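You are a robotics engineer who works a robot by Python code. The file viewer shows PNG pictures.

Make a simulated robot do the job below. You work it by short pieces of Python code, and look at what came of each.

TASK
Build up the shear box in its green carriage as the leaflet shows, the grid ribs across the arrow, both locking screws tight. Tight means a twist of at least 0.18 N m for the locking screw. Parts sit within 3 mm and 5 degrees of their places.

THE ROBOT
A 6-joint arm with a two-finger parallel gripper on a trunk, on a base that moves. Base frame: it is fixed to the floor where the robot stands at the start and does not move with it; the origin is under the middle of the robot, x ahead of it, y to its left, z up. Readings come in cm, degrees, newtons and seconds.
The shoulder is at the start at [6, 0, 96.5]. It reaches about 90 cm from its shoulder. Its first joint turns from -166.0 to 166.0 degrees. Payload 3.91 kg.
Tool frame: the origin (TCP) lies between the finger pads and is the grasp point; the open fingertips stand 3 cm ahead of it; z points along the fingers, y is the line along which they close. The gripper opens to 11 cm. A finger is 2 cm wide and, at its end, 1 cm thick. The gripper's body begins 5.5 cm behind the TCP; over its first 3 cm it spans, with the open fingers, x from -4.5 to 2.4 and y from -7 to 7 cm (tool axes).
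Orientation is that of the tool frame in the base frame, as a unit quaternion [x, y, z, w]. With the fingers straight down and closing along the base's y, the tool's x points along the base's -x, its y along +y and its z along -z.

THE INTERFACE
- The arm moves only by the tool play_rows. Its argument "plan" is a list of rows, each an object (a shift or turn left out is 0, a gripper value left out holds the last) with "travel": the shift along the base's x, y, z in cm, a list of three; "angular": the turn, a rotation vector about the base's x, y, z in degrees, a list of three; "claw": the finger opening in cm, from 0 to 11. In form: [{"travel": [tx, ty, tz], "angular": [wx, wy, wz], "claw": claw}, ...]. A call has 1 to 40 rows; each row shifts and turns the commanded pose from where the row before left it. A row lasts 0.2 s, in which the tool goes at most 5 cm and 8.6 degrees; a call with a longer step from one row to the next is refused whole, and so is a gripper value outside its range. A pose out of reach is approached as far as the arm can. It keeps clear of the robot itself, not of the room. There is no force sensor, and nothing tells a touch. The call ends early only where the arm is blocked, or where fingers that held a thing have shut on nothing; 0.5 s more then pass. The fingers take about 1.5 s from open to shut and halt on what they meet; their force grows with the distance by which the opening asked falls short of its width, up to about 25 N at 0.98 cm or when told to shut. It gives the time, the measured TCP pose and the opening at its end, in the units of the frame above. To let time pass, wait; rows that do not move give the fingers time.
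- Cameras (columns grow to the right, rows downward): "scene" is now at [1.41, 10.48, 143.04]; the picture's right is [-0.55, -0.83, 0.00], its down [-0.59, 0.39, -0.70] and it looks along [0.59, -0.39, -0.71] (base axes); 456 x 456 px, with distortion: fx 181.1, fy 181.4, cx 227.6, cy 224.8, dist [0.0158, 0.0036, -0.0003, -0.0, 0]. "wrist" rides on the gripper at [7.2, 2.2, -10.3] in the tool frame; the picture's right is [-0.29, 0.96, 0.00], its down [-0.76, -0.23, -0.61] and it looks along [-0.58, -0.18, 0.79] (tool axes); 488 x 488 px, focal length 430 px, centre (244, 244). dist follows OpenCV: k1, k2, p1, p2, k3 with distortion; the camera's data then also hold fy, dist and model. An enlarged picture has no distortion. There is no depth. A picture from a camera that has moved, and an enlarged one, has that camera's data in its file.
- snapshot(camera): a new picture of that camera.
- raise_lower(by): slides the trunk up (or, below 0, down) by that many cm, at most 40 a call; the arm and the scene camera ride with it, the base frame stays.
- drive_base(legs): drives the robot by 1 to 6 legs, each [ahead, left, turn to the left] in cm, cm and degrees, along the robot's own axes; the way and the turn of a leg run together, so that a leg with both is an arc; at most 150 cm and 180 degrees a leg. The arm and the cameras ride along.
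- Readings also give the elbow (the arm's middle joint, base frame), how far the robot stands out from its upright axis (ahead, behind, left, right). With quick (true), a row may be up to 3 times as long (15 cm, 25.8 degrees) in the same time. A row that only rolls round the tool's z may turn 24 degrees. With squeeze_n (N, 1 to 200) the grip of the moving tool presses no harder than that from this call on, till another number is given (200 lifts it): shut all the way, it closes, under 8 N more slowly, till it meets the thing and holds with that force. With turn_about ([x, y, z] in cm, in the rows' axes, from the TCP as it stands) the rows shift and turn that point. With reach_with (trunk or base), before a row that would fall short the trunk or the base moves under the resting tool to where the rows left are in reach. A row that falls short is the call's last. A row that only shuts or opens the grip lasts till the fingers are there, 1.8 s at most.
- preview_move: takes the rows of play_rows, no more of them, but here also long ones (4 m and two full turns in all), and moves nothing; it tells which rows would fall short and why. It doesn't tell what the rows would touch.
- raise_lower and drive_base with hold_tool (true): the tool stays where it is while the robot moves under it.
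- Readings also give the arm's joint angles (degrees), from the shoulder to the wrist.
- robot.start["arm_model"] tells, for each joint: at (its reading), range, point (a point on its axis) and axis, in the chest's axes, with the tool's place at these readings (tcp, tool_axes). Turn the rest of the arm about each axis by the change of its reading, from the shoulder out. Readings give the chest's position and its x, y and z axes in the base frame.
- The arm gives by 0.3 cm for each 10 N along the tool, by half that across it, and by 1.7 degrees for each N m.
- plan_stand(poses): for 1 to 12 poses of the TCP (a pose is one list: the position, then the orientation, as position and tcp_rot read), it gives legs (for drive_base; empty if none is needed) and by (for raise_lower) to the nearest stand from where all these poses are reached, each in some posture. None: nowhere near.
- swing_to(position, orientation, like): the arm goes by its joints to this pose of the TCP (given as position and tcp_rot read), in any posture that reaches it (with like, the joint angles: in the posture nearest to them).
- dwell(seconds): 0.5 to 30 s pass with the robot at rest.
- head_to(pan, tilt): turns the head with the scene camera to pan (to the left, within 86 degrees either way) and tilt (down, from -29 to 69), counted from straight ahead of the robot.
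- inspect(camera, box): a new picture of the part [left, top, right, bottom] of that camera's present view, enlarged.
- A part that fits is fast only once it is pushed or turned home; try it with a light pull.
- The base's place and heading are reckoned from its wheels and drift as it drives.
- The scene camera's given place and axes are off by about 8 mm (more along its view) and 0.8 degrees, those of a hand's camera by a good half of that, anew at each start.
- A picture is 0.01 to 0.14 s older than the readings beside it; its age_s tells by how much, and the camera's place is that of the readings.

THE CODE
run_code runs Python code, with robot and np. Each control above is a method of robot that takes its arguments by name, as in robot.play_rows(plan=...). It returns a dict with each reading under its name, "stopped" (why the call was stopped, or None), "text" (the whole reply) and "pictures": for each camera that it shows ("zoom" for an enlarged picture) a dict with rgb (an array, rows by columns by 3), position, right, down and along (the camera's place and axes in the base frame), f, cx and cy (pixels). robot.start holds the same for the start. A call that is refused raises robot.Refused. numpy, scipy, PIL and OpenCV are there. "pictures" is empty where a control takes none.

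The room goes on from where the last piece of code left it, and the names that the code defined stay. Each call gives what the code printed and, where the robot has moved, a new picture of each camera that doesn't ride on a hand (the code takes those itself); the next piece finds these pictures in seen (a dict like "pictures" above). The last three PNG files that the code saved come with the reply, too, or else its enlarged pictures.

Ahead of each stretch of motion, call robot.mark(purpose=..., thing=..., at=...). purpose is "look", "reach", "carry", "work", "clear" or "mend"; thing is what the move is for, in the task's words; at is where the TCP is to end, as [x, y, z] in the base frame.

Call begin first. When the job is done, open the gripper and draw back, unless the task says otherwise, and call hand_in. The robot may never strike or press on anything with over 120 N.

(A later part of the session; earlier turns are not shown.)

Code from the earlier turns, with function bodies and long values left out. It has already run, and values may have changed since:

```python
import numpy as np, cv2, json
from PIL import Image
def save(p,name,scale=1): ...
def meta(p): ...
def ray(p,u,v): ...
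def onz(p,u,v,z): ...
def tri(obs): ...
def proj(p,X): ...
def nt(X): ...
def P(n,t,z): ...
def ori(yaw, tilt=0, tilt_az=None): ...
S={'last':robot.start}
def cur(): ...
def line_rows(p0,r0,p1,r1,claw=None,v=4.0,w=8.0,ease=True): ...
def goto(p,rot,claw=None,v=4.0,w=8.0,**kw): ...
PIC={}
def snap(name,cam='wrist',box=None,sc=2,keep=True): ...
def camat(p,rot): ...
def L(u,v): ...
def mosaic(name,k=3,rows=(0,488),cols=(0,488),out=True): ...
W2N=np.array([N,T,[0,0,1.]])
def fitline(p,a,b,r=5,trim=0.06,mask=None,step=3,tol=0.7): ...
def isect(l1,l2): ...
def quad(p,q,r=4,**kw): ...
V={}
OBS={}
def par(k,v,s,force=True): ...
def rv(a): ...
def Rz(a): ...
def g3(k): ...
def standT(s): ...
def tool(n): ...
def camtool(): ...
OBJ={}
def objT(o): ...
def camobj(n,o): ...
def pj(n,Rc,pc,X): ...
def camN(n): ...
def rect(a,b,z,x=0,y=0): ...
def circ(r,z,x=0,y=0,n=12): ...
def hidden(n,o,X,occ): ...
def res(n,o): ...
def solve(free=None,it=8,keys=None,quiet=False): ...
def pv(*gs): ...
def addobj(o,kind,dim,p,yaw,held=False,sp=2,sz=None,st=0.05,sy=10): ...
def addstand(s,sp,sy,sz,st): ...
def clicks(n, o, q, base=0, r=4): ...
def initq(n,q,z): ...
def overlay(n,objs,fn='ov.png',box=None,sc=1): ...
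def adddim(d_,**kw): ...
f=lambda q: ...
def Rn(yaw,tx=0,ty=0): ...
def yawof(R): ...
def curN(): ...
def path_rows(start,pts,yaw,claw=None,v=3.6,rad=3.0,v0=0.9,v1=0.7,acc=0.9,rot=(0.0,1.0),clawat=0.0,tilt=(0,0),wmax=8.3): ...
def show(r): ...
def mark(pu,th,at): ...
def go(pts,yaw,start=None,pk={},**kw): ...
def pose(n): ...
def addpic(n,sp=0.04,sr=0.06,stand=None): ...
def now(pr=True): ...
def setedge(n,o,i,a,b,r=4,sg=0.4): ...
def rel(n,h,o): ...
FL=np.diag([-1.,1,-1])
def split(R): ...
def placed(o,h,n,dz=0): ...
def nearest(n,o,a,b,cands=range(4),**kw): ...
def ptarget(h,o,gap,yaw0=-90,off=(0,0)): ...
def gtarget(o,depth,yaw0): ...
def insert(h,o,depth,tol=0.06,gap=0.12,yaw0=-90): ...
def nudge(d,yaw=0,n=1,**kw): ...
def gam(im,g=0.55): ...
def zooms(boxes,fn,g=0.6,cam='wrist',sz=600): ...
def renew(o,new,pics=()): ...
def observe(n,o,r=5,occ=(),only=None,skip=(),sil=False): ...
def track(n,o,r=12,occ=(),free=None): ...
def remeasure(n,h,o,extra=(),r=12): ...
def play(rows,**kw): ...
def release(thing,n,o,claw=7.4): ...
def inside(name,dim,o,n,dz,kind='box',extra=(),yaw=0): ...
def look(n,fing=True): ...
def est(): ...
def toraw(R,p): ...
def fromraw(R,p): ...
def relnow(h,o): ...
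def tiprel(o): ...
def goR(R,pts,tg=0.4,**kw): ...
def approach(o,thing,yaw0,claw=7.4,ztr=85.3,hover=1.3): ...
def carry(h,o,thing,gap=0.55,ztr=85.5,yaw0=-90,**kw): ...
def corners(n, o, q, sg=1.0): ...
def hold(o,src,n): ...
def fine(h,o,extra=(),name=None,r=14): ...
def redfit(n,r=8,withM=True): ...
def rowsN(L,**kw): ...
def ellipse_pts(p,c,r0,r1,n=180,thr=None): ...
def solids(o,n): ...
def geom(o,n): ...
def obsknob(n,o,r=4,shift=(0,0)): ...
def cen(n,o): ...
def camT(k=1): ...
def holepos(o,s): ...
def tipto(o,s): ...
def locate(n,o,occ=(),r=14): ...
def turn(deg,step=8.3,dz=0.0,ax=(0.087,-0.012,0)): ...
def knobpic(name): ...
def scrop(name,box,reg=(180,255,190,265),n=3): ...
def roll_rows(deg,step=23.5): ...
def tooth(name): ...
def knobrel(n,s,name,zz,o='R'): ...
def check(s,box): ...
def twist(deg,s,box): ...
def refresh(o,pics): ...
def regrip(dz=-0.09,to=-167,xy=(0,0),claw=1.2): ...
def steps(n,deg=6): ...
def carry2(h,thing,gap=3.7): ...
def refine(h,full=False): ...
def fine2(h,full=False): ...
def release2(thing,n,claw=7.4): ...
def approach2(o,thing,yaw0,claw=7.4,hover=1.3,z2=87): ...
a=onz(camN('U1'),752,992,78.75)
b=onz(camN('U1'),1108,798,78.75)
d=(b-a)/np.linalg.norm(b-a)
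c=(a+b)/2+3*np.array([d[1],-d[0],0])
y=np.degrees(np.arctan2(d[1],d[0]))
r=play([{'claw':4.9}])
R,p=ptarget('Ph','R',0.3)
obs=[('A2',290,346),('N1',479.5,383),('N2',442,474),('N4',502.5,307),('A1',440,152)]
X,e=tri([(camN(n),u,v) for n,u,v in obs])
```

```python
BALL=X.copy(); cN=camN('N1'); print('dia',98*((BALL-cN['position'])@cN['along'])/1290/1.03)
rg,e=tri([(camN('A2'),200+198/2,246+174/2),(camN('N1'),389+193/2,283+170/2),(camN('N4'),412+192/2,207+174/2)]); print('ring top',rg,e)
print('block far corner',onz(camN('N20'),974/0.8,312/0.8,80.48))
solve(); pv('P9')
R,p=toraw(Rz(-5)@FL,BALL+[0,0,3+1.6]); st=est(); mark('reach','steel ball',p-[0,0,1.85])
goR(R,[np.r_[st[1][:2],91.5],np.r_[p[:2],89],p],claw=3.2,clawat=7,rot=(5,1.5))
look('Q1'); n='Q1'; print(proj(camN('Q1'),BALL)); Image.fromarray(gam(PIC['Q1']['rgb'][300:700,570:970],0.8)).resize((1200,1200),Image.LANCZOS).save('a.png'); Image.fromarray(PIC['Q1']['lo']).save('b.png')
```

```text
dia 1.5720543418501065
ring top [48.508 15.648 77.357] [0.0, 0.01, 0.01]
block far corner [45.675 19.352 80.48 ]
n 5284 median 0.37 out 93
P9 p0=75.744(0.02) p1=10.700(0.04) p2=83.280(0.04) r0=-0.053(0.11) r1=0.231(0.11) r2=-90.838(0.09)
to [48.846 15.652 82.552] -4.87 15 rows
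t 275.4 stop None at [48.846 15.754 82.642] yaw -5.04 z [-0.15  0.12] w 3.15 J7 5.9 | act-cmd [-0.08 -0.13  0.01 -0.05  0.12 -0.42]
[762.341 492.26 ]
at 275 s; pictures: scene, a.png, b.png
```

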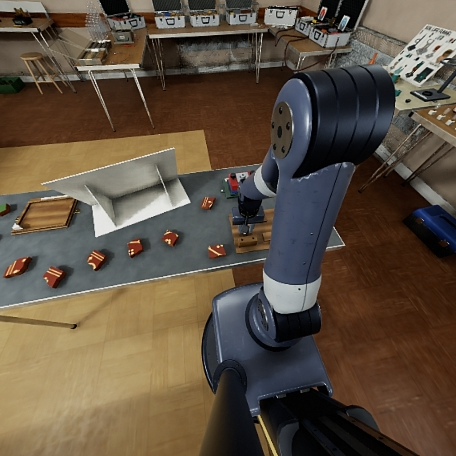

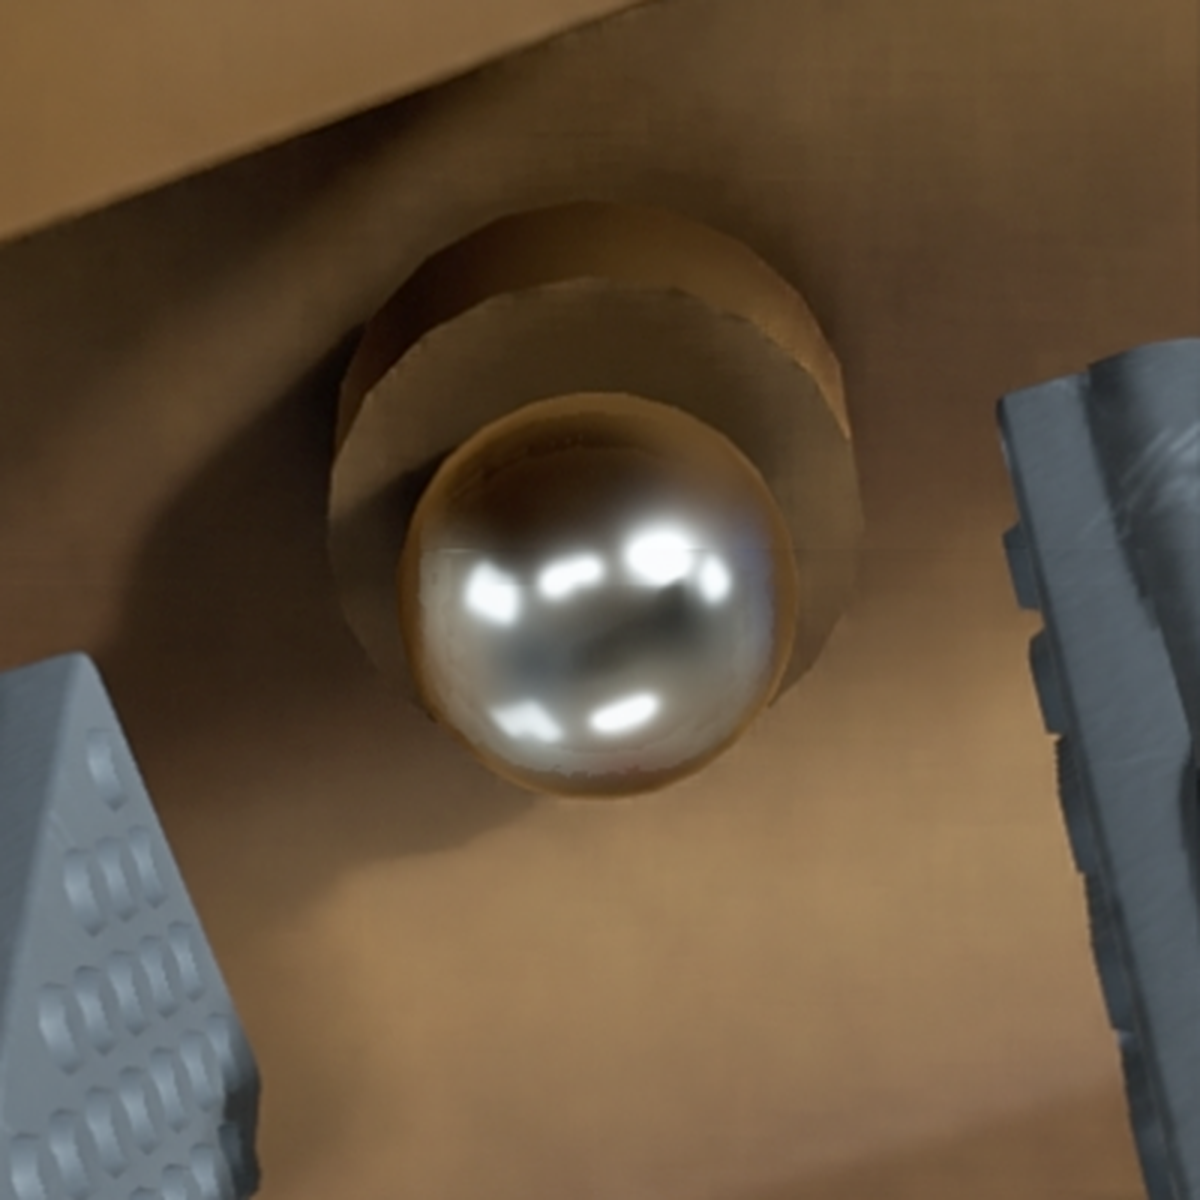

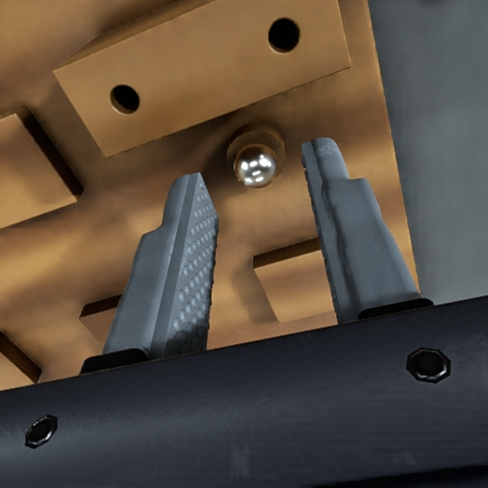

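```python
c=camN('Q1'); o,d=ray(c,769.5,498.3); b1=o+d*15.6/(d@c['along']); b2=onz(c,769.5,498.3,78.0); print(b1,b2)
bl=(b1+b2)/2
R,p=toraw(Rz(-5)@FL,bl+[0,0,3-0.27]); goR(R,[p],v=0.7)
def ballzoom(fn='a.png'):
    z=snap('bz',box=[216,135,298,217],keep=False); Image.fromarray(cv2.resize(gam(z['rgb'],0.8),(820,820),interpolation=cv2.INTER_CUBIC)).save(fn)
ballzoom(); print((proj(camT(),[0,0,2.73])-[216,135])*10, 4300*1.6/((np.array([0,0,2.73])-camT()['position'])@camT()['along']))
```

```text
[48.662 15.694 77.913] [48.621 15.708 78.   ]
to [48.974 15.694 80.64 ] -4.87 3 rows
t 276.4 stop None at [49.074 15.624 80.572] yaw -5.00 z [-0.07  0.12] w 3.15 J7 5.9 | act-cmd [ 0.02 -0.2  -0.05  0.02  0.11 -0.56]
[419.299 552.11 ] 496.322489159663
at 276 s; pictures: scene, a.png
```

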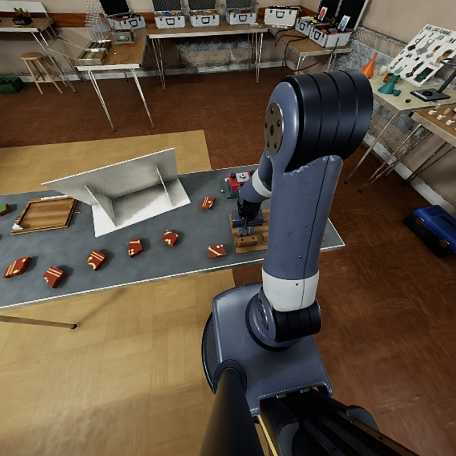

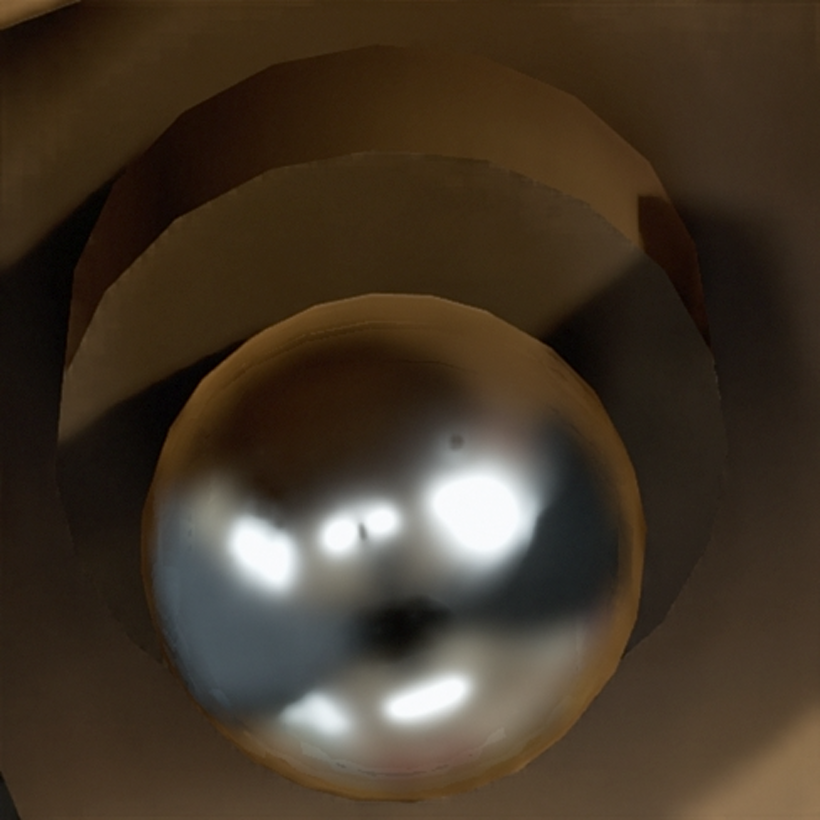

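```python
r=play([{'travel':[float(x) for x in W2N.T@np.array([-0.06,-0.03,0.13])]},{'claw':0.8}],squeeze_n=10); S['held']='ball'
z=snap('bz',box=[200,120,316,236],keep=False); Image.fromarray(cv2.resize(gam(z['rgb'],0.8),(1160,1160),interpolation=cv2.INTER_CUBIC)).save('a.png')
```

```text
t 277.9 stop None at [48.832 15.633 80.718] yaw -4.54 z [0.1 0. ] w 1.46 J7 5.5 | act-cmd [-0.16 -0.16 -0.04 -0.1  -0.06 -0.1 ]
at 278 s; pictures: scene, a.png
```

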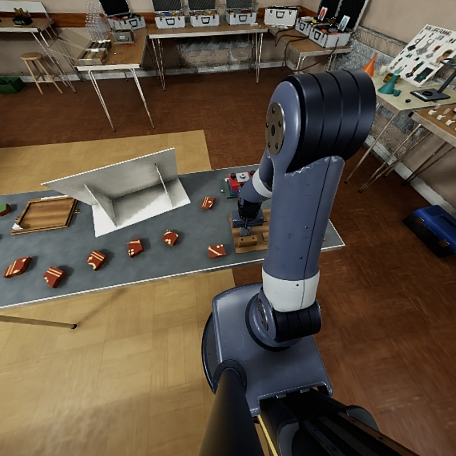

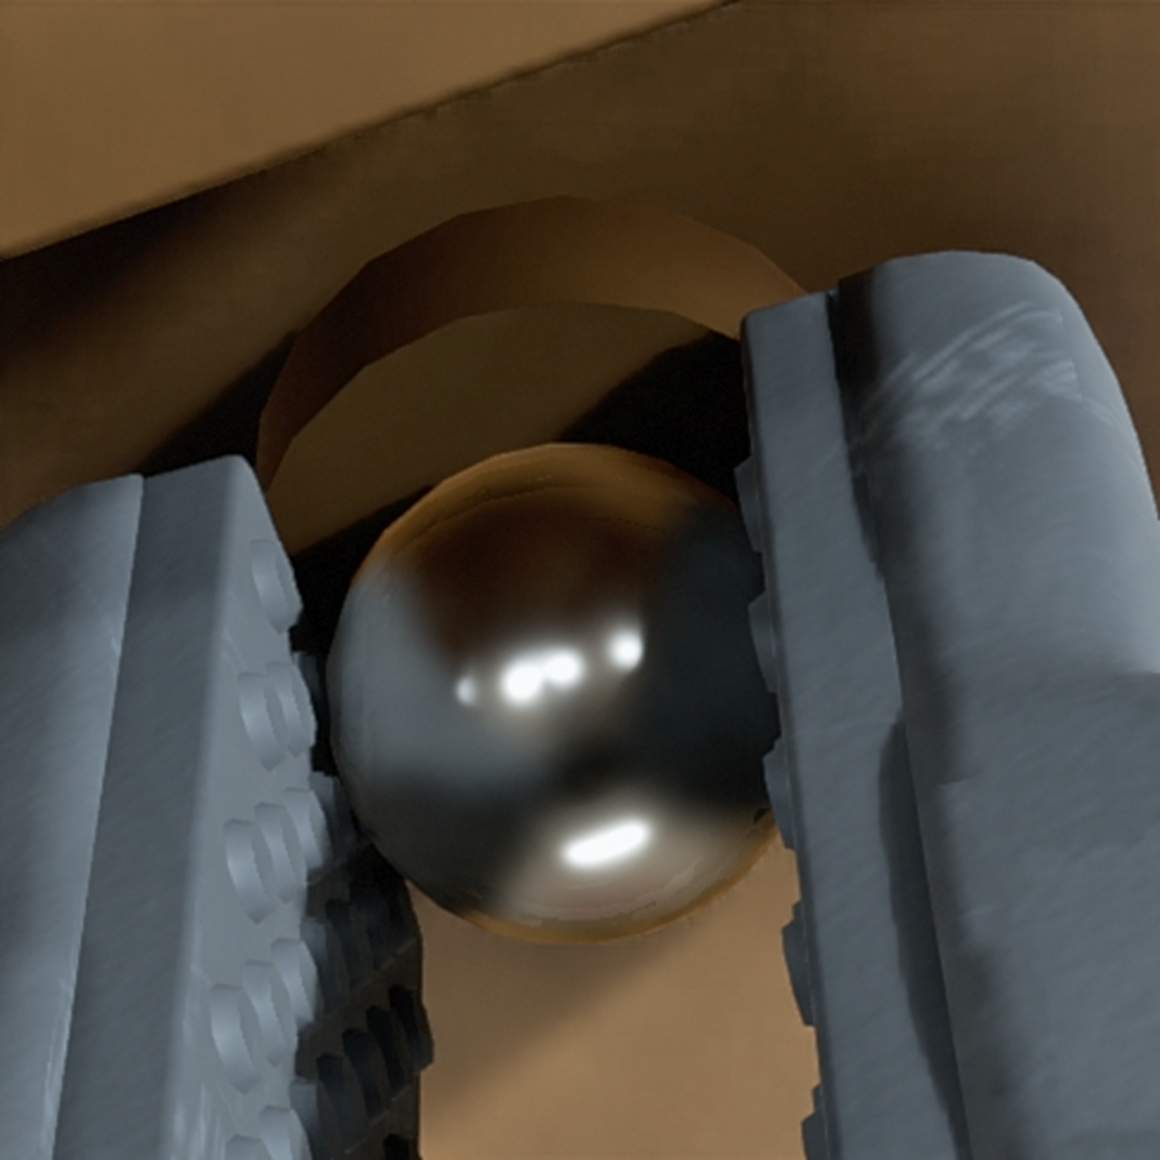

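```python
o,d=ray(camT(),257.4,189.3); BT=o+d*(2.72-o[2])/d[2]; print(BT)
seat=g3('P9.p')+[0,0,V['Pd.H']+0.585]; st=est(); Rw=Rz(-5)@FL; R,p=toraw(Rw,seat+[0,0,0.8]-Rw@BT); mark('carry','steel ball',p-[0,0,0.8])
goR(R,[st[1]+[0,0,7],np.r_[p[:2]-[8,-1],91.3],np.r_[p[:2],91.3],p],v=3.0,v0=0.5)
look('Q2'); n='Q2'; addpic(n,0.1,0.1); oc=['SL','SR']
addobj('Bh','knob','Nd',FL@BT,0,held=True); OBJ['Bh']['solid']=[((-0.8,-0.8,-0.7),(0.8,0.8,0.7))]
def padloc(n):
    oc=['SL','SR']+(['Bh'] if S['held'] else [])
    observe(n,'P9',12,occ=oc,only=range(4),sil=True); solve([n],quiet=True)
    print(observe(n,'P9',4,occ=oc,skip=[4,5,6,7]),observe(n,'R',5,occ=oc+['P9'],only=range(4)),obsknob(n,'SL',5)); solve([n]); pv(n)
    R,p=tool(n); e=p+R@BT-seat; print('ball-seat',e); return e
e=padloc('Q2'); overlay('Q2',['P9','R','SL','SR','Bh','F'],sc=0.8)
```

```text
[ 0.043 -0.006  2.72 ]
to [76.128 10.765 88.612] -4.87 15 rows
t 281.5 stop None at [76.163 10.846 88.486] yaw -4.58 z [ 0.06 -0.06] w 1.46 J7 0.4 | act-cmd [-0.05 -0.05 -0.11 -0.12  0.02 -0.14]
[0, 2, 3, 15, 19] [0, 2, 2, 3] 19
n 56 median 1.14 out 14
Q2 p0=0.007(0.01) r0=-0.138(0.04) p1=-0.104(0.00) r1=0.197(0.09) p2=-0.009(0.01) r2=-0.117(0.04) w=1.460(0.25)
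ball-seat [ 0.034 -0.03   0.665]
at 281 s; pictures: scene, ov.png
```

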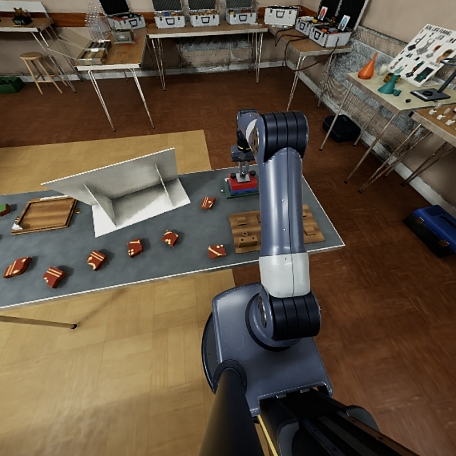

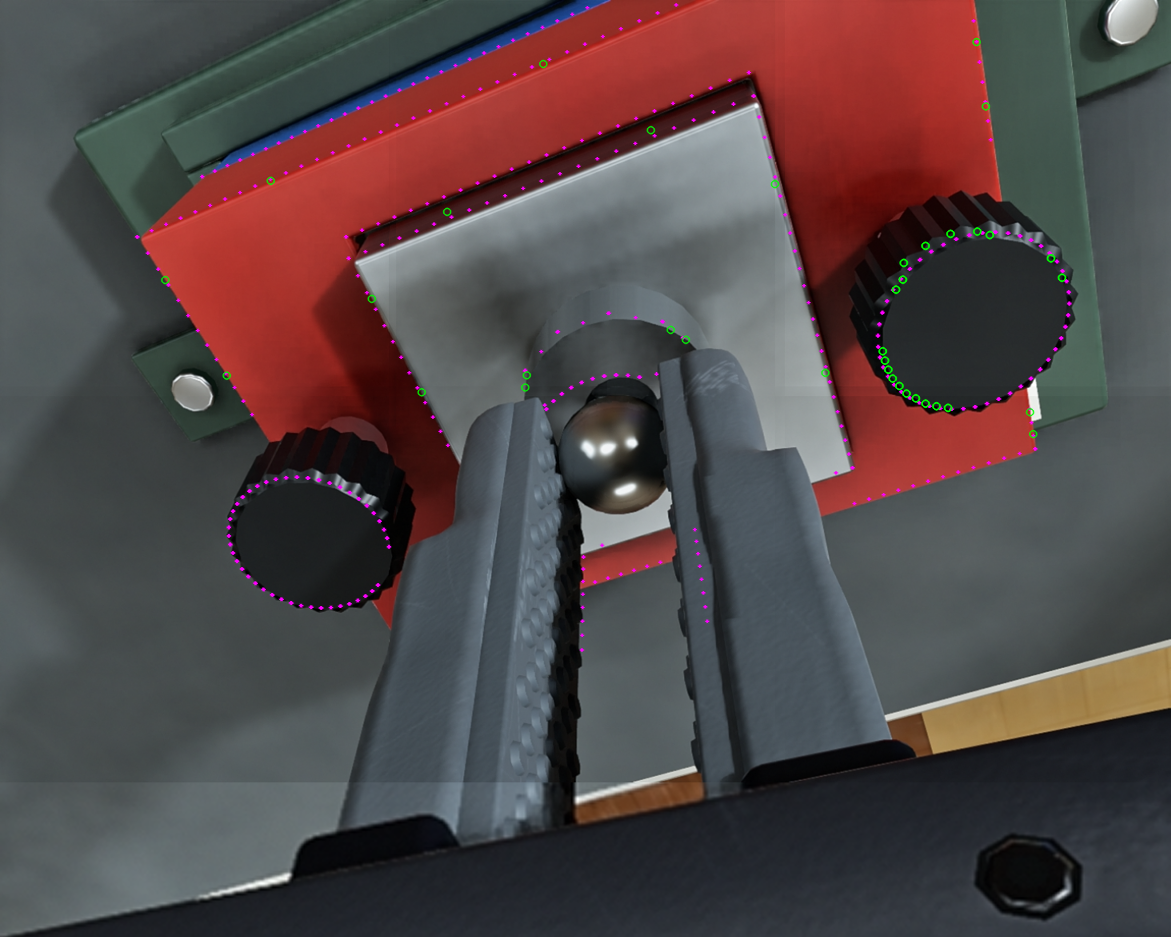

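```python
for k in [k for k in OBS if k[0]=='Q2']: del OBS[k]
for a,b in [((357,263),(456,460)),((759,104),(852,466)),((584,553),(664,530)),((360,260),(756,103))]: print(nearest('Q2','P9',np.array(a)/0.8,np.array(b)/0.8,r=2,sg=0.6))
solve(['Q2']); oc=['SL','SR','Bh']; print(observe('Q2','P9',3,occ=oc,skip=[4,5,6,7]),observe('Q2','R',4,occ=oc+['P9'],only=range(4)),obsknob('Q2','SL',4)); solve(['Q2']); pv('Q2')
R,p=tool('Q2'); e=p+R@BT-seat; print(e); overlay('Q2',['P9','R','SL','SR','F'],sc=0.6)
assert np.abs(e[:2]).max()<0.3 and 0.4<e[2]<1.1
rowsN([[-e[0]*0.8,-e[1]*0.8,-e[2]*0.5],[0,0,-e[2]*0.3],[0,0,-e[2]*0.2+0.02]])
z=snap('bz',box=[200,120,316,236],keep=False); Image.fromarray(cv2.resize(gam(z['rgb'],0.8),(700,700),interpolation=cv2.INTER_CUBIC)).save('a.png')
R_,p_=est(); look('Q3'); addpic('Q3',0.1,0.1)
for i in range(3): V[f'Q3.p{i}']=(p_-PIC['Q3']['pt'])[i]
observe('Q3','P9',7,occ=oc,only=[0,1,2]); obsknob('Q3','SL',8); solve(['Q3'],quiet=True); observe('Q3','P9',3,occ=oc,skip=[4,5,6,7]); observe('Q3','R',4,occ=oc+['P9'],only=range(4)); obsknob('Q3','SL',4); solve(['Q3']); R,p=tool('Q3'); print('ball-seat',p+R@BT-seat)
c=proj(PIC['s7'],W2N.T@(seat-[0,0,2])); SB3=[c[0]-20,c[1]-18,c[0]+20,c[1]+22]; zooms([SB3],'b.png',cam='scene',g=0.8,sz=800)
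```

```text
(np.float64(6.858945606892388), 0)
(np.float64(3.9612005292510735), 2)
(np.float64(7.019336676142693), 1)
(np.float64(16.362066209750022), 3)
n 8 median 0.91 out 0
[0, 1, 2, 3, 15, 16, 18, 19] [0, 1, 1, 2, 3] 23
n 72 median 0.48 out 4
Q2 p0=-0.040(0.01) r0=-0.070(0.06) p1=-0.122(0.01) r1=0.329(0.05) p2=0.007(0.01) r2=-0.167(0.06) w=1.460(0.25)
[-0.019 -0.045  0.681]
t 282.3 stop None at [76.124 10.683 87.964] yaw -4.50 z [0.03 0.11] w 1.46 J7 0.4 | act-cmd [-0.1  -0.25  0.03  0.05  0.06 -0.06]
n 98 median 0.39 out 6
ball-seat [ 0.036 -0.026  0.111]
at 282 s; pictures: scene, ov.png, a.png, b.png
```

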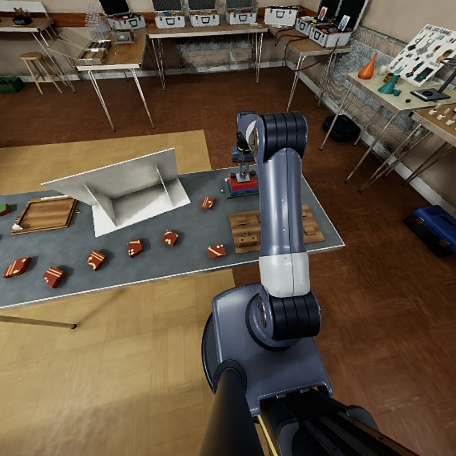

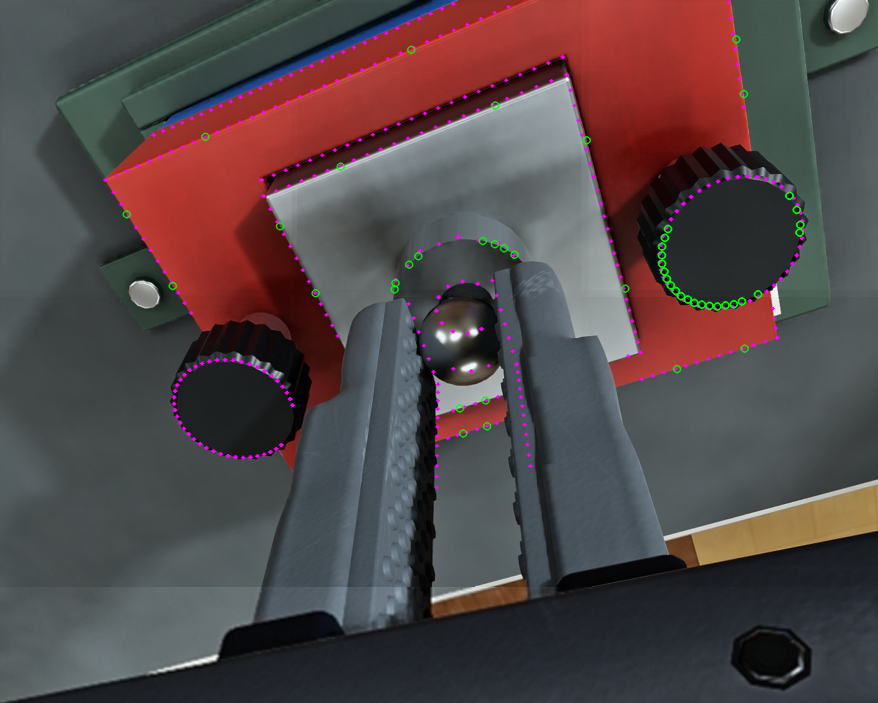

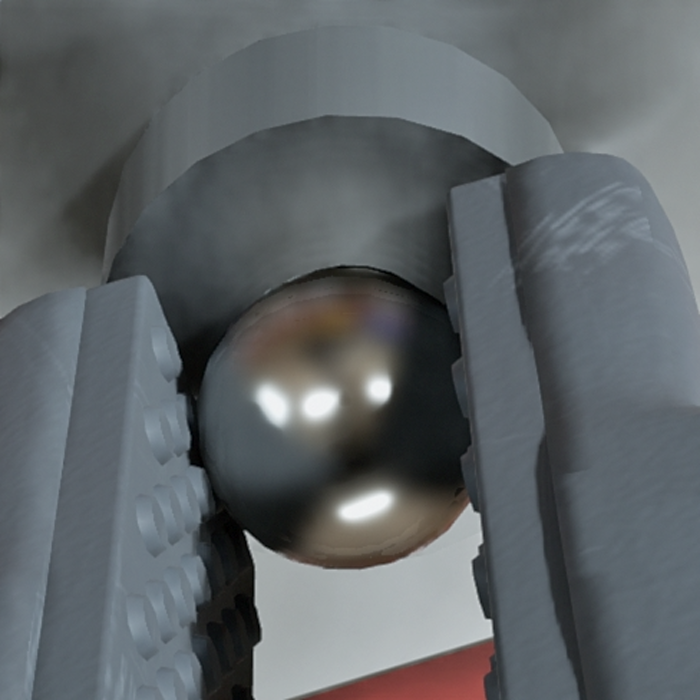

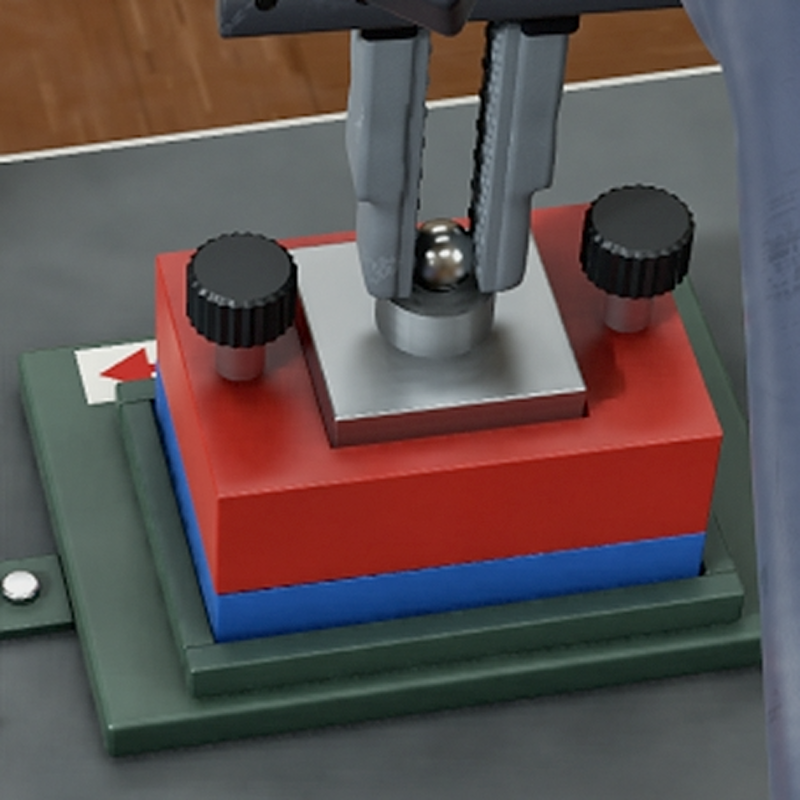

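```python
play([{'travel':[0,0,-0.08]},{'travel':[0,0,0]}])
st=est(); mark('clear','steel ball',[62,14,101]); play([{'claw':2.6}],squeeze_n=200); S['held']=None
zooms([SB3],'a.png',cam='scene',g=0.8,sz=500)
go([st[1]+[0,0,6],[62,14,101]],-5,start=st,claw=11,clawat=5,v0=0.6)
look('E1'); Image.fromarray(PIC['E1']['rgb'][:1100]).save('c.png')
zooms([SB3],'b.png',cam='scene',g=0.8,sz=800)
```

```text
t 282.8 stop None at [76.118 10.669 87.962] yaw -4.51 z [0.02 0.12] w 1.46 J7 0.4 | act-cmd [-0.11 -0.26  0.1   0.05  0.07 -0.07]
t 284.1 stop None at [76.068 10.576 87.674] yaw -4.59 z [-0.03 -0.04] w 2.56 J7 0.5 | act-cmd [-0.16 -0.36 -0.18 -0.1   0.11 -0.15]
to [ 62  14 101] -5 9 rows
t 286.9 stop None at [ 62.032  13.989 100.883] yaw -4.84 z [ 0.08 -0.16] w 11.02 J7 3.7 | act-cmd [-0.02 -0.21 -0.13 -0.16  0.22 -0.05]
at 287 s; pictures: scene, a.png, c.png, b.png
```

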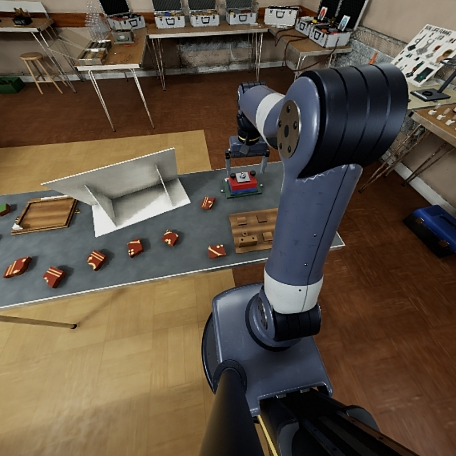

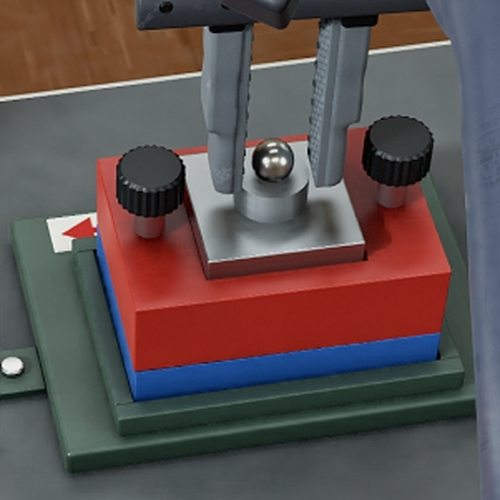

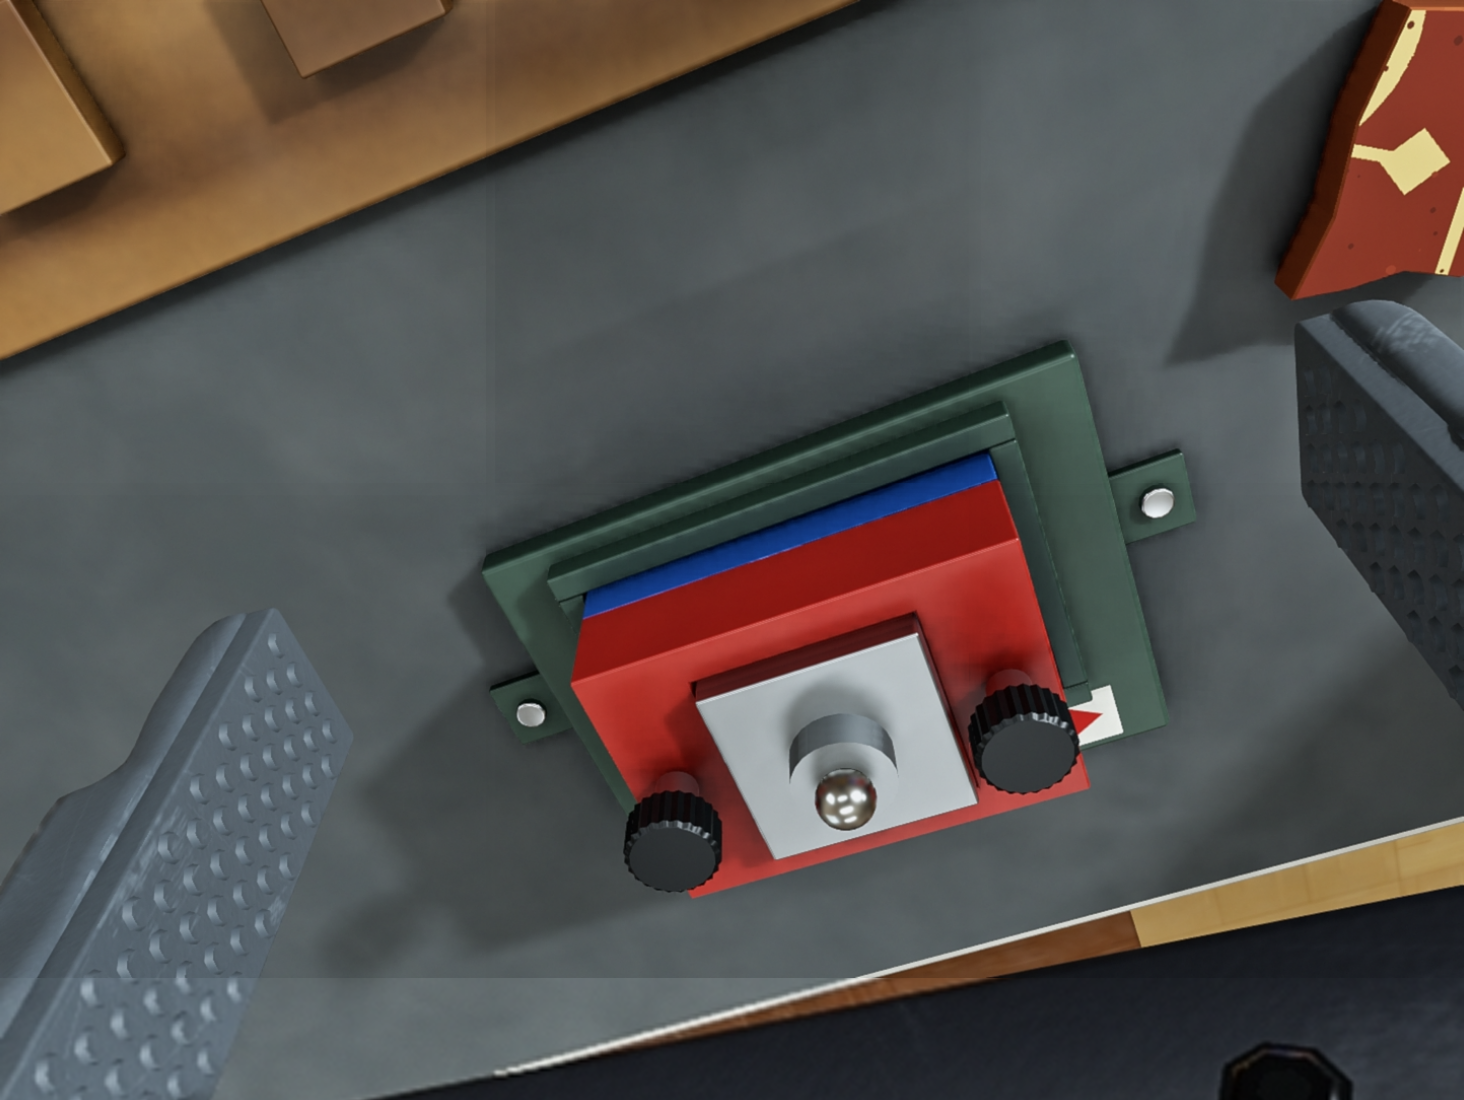

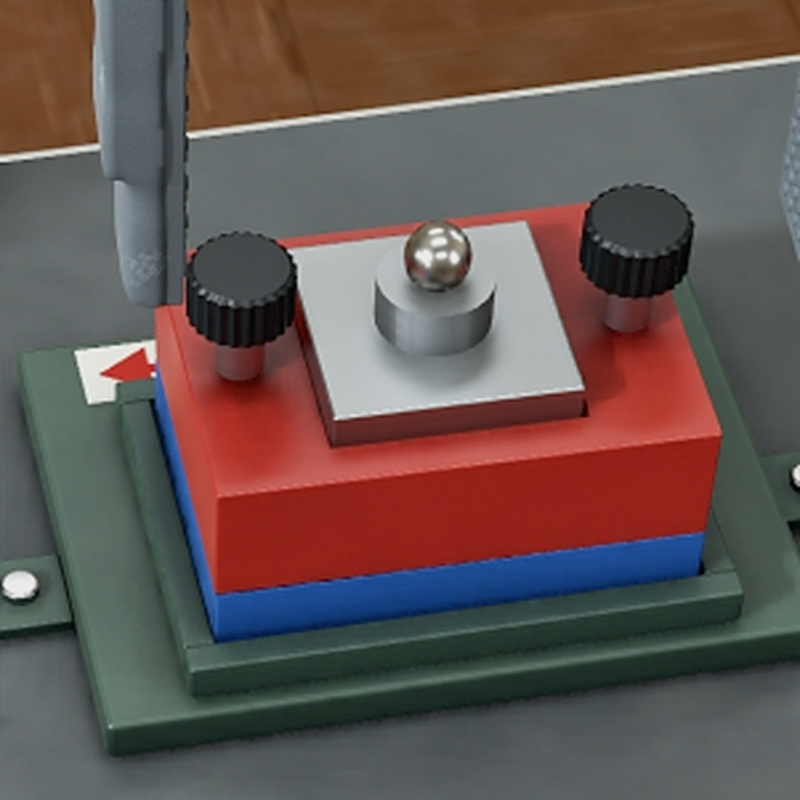

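Request:
hand_in()

```text
Handed in.
```

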